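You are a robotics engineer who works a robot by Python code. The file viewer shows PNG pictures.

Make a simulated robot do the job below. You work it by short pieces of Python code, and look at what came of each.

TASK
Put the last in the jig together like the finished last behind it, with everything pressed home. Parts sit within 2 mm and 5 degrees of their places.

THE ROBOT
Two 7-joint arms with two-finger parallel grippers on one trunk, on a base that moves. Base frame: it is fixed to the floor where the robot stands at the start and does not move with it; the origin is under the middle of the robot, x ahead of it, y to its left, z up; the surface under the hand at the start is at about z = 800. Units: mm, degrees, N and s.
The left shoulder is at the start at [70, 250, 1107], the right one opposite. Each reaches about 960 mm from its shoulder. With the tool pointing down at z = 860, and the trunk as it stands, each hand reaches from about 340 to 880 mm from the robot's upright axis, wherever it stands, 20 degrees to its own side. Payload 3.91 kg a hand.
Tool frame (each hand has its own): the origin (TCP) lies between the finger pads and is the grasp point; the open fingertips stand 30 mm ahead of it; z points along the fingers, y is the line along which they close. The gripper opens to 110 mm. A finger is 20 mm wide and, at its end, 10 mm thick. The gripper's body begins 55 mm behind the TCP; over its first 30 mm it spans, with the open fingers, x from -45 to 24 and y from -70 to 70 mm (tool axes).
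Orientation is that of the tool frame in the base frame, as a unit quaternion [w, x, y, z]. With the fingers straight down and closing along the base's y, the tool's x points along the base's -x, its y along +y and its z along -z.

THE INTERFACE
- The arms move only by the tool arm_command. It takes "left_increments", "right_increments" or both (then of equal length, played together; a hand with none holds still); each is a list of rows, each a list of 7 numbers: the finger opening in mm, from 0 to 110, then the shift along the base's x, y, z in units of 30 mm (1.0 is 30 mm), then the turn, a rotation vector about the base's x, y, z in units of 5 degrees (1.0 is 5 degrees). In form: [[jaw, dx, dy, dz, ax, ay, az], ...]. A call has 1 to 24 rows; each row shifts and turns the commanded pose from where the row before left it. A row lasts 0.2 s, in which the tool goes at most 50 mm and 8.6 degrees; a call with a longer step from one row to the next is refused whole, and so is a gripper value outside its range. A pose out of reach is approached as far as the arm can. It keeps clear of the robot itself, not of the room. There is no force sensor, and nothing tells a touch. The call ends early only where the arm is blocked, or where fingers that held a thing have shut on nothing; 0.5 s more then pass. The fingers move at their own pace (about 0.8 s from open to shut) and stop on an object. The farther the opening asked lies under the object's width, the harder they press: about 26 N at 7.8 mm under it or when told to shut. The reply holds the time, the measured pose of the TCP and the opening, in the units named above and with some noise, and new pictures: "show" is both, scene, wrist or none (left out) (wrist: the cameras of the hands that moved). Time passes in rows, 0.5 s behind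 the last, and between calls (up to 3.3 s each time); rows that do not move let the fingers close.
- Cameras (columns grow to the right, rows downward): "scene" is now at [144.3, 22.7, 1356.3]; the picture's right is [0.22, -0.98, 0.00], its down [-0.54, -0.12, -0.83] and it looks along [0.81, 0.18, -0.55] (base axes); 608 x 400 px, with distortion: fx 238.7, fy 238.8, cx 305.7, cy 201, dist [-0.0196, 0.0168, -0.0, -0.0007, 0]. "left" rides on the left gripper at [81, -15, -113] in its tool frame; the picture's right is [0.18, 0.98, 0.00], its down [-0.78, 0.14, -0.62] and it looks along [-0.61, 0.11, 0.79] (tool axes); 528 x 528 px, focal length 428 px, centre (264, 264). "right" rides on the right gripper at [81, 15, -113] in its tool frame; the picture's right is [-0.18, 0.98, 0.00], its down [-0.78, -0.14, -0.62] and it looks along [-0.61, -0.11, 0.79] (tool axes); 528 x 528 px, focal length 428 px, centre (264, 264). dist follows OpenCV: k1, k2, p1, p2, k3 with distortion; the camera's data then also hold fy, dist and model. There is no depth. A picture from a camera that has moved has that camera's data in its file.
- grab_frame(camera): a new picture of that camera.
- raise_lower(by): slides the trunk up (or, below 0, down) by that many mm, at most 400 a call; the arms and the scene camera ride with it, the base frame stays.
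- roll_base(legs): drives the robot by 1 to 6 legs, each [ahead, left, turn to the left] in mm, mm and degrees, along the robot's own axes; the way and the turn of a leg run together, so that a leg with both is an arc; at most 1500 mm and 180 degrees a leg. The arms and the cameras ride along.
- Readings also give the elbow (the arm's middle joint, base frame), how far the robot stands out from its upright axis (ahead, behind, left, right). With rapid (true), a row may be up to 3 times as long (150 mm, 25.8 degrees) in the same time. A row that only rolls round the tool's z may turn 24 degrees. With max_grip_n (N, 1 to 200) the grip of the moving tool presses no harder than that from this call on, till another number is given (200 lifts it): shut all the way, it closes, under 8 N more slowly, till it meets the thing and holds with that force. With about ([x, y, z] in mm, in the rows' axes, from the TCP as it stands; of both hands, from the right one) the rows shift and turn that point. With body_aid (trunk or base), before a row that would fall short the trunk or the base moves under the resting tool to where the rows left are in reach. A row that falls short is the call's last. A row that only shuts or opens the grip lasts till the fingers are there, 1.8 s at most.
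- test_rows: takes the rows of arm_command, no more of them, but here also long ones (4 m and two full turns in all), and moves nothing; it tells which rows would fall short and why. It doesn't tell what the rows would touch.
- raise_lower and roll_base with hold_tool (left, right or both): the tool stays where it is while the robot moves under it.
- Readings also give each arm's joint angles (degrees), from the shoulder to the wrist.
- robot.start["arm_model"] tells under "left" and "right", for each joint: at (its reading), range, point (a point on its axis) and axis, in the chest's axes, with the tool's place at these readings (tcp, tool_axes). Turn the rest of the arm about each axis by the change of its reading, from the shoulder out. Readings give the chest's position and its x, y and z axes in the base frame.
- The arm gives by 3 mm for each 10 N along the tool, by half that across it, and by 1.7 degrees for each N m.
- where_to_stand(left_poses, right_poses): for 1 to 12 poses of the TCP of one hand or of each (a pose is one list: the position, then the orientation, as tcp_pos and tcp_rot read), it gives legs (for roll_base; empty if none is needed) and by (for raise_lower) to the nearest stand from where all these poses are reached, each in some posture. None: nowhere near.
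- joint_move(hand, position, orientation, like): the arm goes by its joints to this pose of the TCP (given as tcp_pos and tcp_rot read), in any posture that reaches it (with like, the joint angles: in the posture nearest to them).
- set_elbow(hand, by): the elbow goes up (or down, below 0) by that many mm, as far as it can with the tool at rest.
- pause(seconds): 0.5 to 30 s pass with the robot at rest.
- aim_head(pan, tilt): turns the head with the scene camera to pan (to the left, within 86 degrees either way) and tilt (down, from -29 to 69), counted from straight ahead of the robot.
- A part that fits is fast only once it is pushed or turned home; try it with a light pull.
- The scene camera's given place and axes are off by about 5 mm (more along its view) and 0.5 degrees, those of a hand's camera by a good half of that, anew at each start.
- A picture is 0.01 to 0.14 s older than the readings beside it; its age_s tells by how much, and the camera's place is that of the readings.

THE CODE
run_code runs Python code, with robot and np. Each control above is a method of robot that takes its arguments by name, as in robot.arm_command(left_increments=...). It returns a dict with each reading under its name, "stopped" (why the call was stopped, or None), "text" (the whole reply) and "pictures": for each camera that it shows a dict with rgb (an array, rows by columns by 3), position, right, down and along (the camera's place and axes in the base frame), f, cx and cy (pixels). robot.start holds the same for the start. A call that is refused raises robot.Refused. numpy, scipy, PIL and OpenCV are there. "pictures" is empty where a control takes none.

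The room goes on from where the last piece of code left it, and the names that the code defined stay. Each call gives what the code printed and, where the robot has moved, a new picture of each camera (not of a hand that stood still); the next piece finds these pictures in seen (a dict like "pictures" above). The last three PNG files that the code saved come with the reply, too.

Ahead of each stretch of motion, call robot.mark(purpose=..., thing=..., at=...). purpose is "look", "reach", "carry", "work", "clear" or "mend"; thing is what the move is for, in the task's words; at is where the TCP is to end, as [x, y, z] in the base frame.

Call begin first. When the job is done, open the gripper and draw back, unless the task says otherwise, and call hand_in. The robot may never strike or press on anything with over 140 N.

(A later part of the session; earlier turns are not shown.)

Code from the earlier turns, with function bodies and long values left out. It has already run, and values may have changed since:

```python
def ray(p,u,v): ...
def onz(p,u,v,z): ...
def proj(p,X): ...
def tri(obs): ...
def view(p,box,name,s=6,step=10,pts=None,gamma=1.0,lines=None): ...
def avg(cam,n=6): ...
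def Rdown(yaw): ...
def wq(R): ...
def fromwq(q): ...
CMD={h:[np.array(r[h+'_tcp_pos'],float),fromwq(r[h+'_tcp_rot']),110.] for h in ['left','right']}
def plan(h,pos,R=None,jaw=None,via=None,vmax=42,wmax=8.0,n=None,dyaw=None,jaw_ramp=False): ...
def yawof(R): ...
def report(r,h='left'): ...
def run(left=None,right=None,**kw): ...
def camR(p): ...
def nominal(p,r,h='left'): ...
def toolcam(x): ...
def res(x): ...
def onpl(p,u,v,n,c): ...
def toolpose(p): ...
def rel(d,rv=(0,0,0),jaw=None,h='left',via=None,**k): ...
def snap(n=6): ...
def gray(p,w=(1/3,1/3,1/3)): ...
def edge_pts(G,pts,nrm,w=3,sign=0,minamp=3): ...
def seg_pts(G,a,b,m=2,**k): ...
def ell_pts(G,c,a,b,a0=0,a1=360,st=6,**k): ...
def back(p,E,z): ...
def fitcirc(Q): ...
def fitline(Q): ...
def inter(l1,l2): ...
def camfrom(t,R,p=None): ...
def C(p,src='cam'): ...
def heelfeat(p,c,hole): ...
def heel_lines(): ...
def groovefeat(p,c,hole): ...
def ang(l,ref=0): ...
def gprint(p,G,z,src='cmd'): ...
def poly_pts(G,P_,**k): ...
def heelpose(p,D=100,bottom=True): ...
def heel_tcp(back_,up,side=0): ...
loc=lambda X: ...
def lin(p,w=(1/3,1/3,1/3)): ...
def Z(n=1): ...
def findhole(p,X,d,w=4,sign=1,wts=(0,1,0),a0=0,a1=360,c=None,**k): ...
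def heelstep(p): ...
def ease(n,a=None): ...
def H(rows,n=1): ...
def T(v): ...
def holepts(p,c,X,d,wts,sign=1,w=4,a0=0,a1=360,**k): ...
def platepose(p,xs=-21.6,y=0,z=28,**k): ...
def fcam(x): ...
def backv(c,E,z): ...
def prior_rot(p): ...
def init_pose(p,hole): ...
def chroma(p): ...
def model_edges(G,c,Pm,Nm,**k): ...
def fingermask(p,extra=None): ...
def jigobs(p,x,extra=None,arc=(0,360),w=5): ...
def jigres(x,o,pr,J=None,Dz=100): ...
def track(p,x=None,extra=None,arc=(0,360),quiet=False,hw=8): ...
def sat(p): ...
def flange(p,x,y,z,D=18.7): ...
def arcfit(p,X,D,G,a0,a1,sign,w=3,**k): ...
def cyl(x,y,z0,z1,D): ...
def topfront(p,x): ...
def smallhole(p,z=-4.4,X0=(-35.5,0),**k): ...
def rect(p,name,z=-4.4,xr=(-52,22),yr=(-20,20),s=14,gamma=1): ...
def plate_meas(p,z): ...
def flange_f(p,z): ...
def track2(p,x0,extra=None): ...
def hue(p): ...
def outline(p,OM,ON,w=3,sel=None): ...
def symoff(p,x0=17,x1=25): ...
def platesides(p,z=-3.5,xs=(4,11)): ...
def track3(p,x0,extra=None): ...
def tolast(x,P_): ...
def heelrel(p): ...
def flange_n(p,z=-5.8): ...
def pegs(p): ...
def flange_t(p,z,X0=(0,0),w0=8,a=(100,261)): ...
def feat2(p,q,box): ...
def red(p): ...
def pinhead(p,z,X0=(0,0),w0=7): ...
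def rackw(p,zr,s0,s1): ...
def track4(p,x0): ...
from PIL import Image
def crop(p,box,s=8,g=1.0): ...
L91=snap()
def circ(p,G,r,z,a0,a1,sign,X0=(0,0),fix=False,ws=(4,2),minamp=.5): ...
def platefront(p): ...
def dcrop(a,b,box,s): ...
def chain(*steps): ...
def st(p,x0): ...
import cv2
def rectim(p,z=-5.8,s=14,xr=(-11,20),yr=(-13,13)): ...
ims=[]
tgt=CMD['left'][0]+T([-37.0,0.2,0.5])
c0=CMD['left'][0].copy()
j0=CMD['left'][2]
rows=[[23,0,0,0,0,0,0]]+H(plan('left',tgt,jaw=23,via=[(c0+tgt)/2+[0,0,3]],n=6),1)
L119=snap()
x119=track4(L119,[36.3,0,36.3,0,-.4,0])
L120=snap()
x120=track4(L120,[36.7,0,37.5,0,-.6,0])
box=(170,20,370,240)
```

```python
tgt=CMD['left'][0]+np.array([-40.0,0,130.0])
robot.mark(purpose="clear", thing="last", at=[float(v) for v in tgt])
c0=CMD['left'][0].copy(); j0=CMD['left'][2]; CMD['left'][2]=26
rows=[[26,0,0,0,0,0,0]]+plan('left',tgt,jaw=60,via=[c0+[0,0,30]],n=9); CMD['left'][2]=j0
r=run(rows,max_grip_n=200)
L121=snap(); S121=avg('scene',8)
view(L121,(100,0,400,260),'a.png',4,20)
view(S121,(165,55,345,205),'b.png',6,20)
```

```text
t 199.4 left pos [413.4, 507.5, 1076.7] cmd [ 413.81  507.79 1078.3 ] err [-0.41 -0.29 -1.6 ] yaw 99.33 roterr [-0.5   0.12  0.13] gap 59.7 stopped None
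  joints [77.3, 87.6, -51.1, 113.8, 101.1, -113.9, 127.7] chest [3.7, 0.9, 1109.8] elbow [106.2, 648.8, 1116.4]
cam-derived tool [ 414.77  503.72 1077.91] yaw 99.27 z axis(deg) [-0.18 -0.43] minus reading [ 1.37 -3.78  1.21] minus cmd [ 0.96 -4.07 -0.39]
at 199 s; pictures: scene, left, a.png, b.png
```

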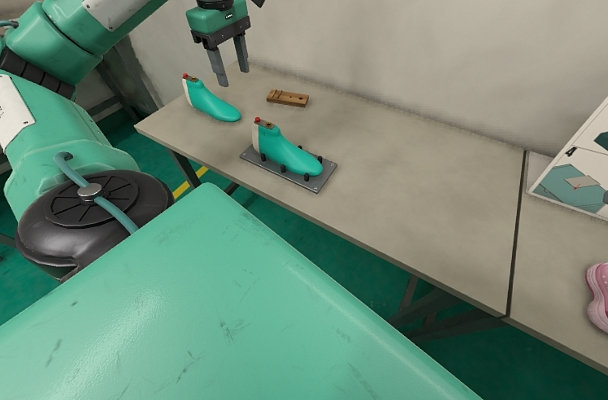

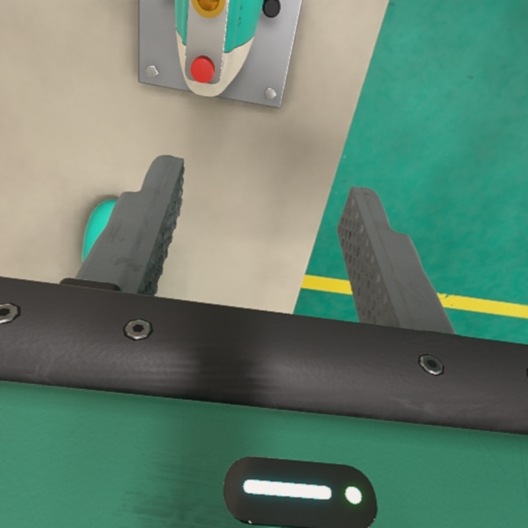

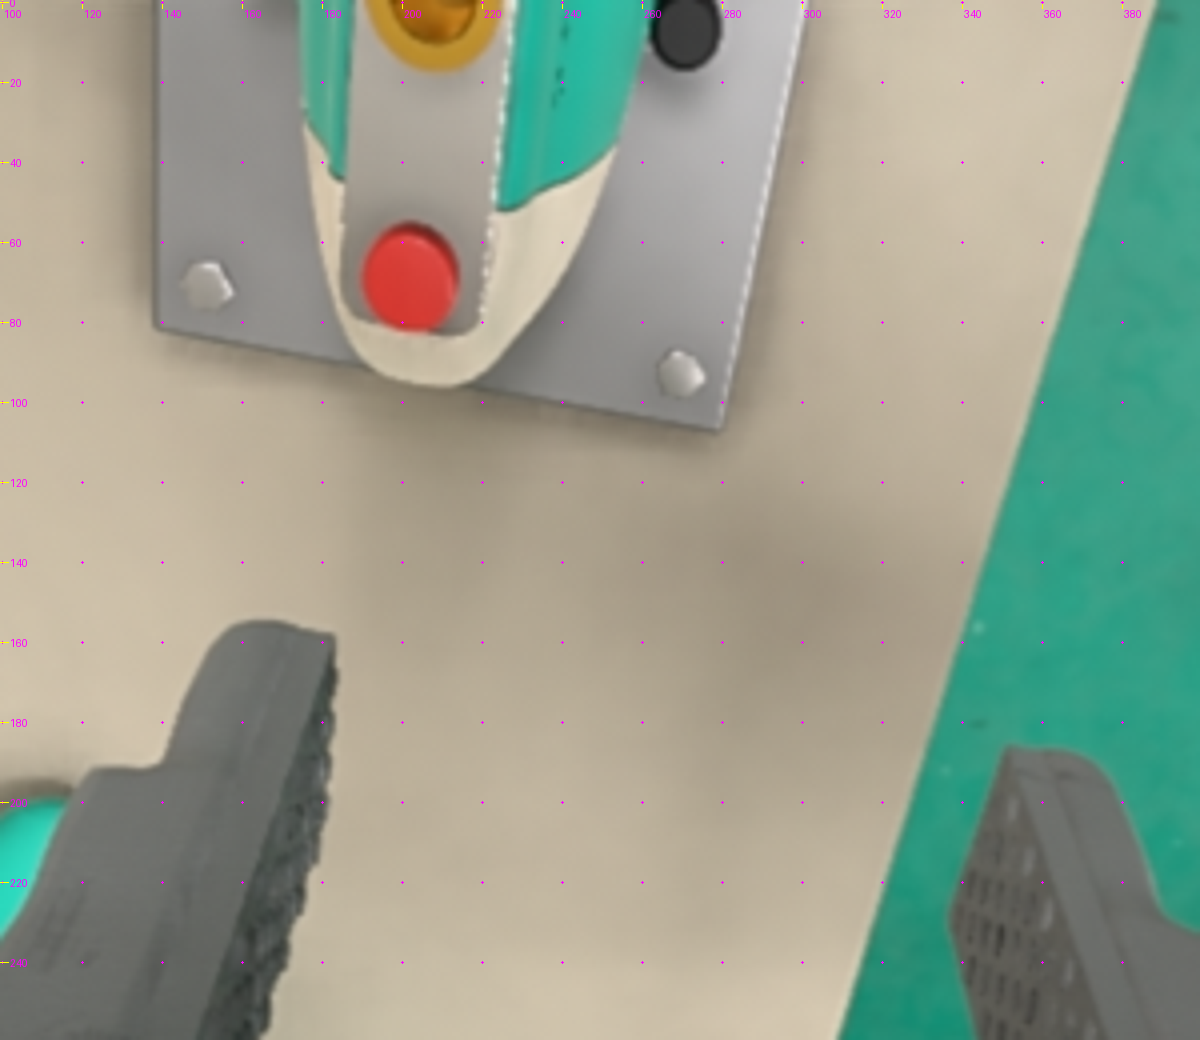

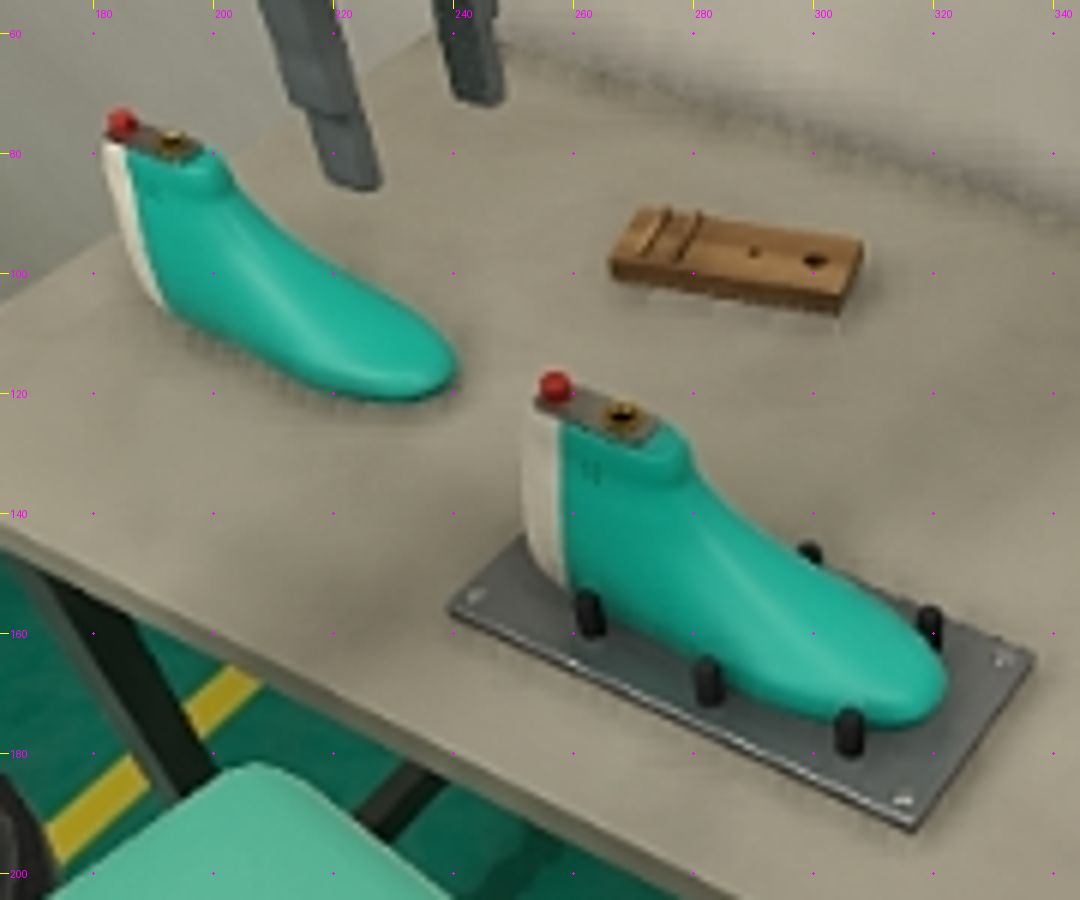

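Request:
hand_in()

```text
Handed in.
```

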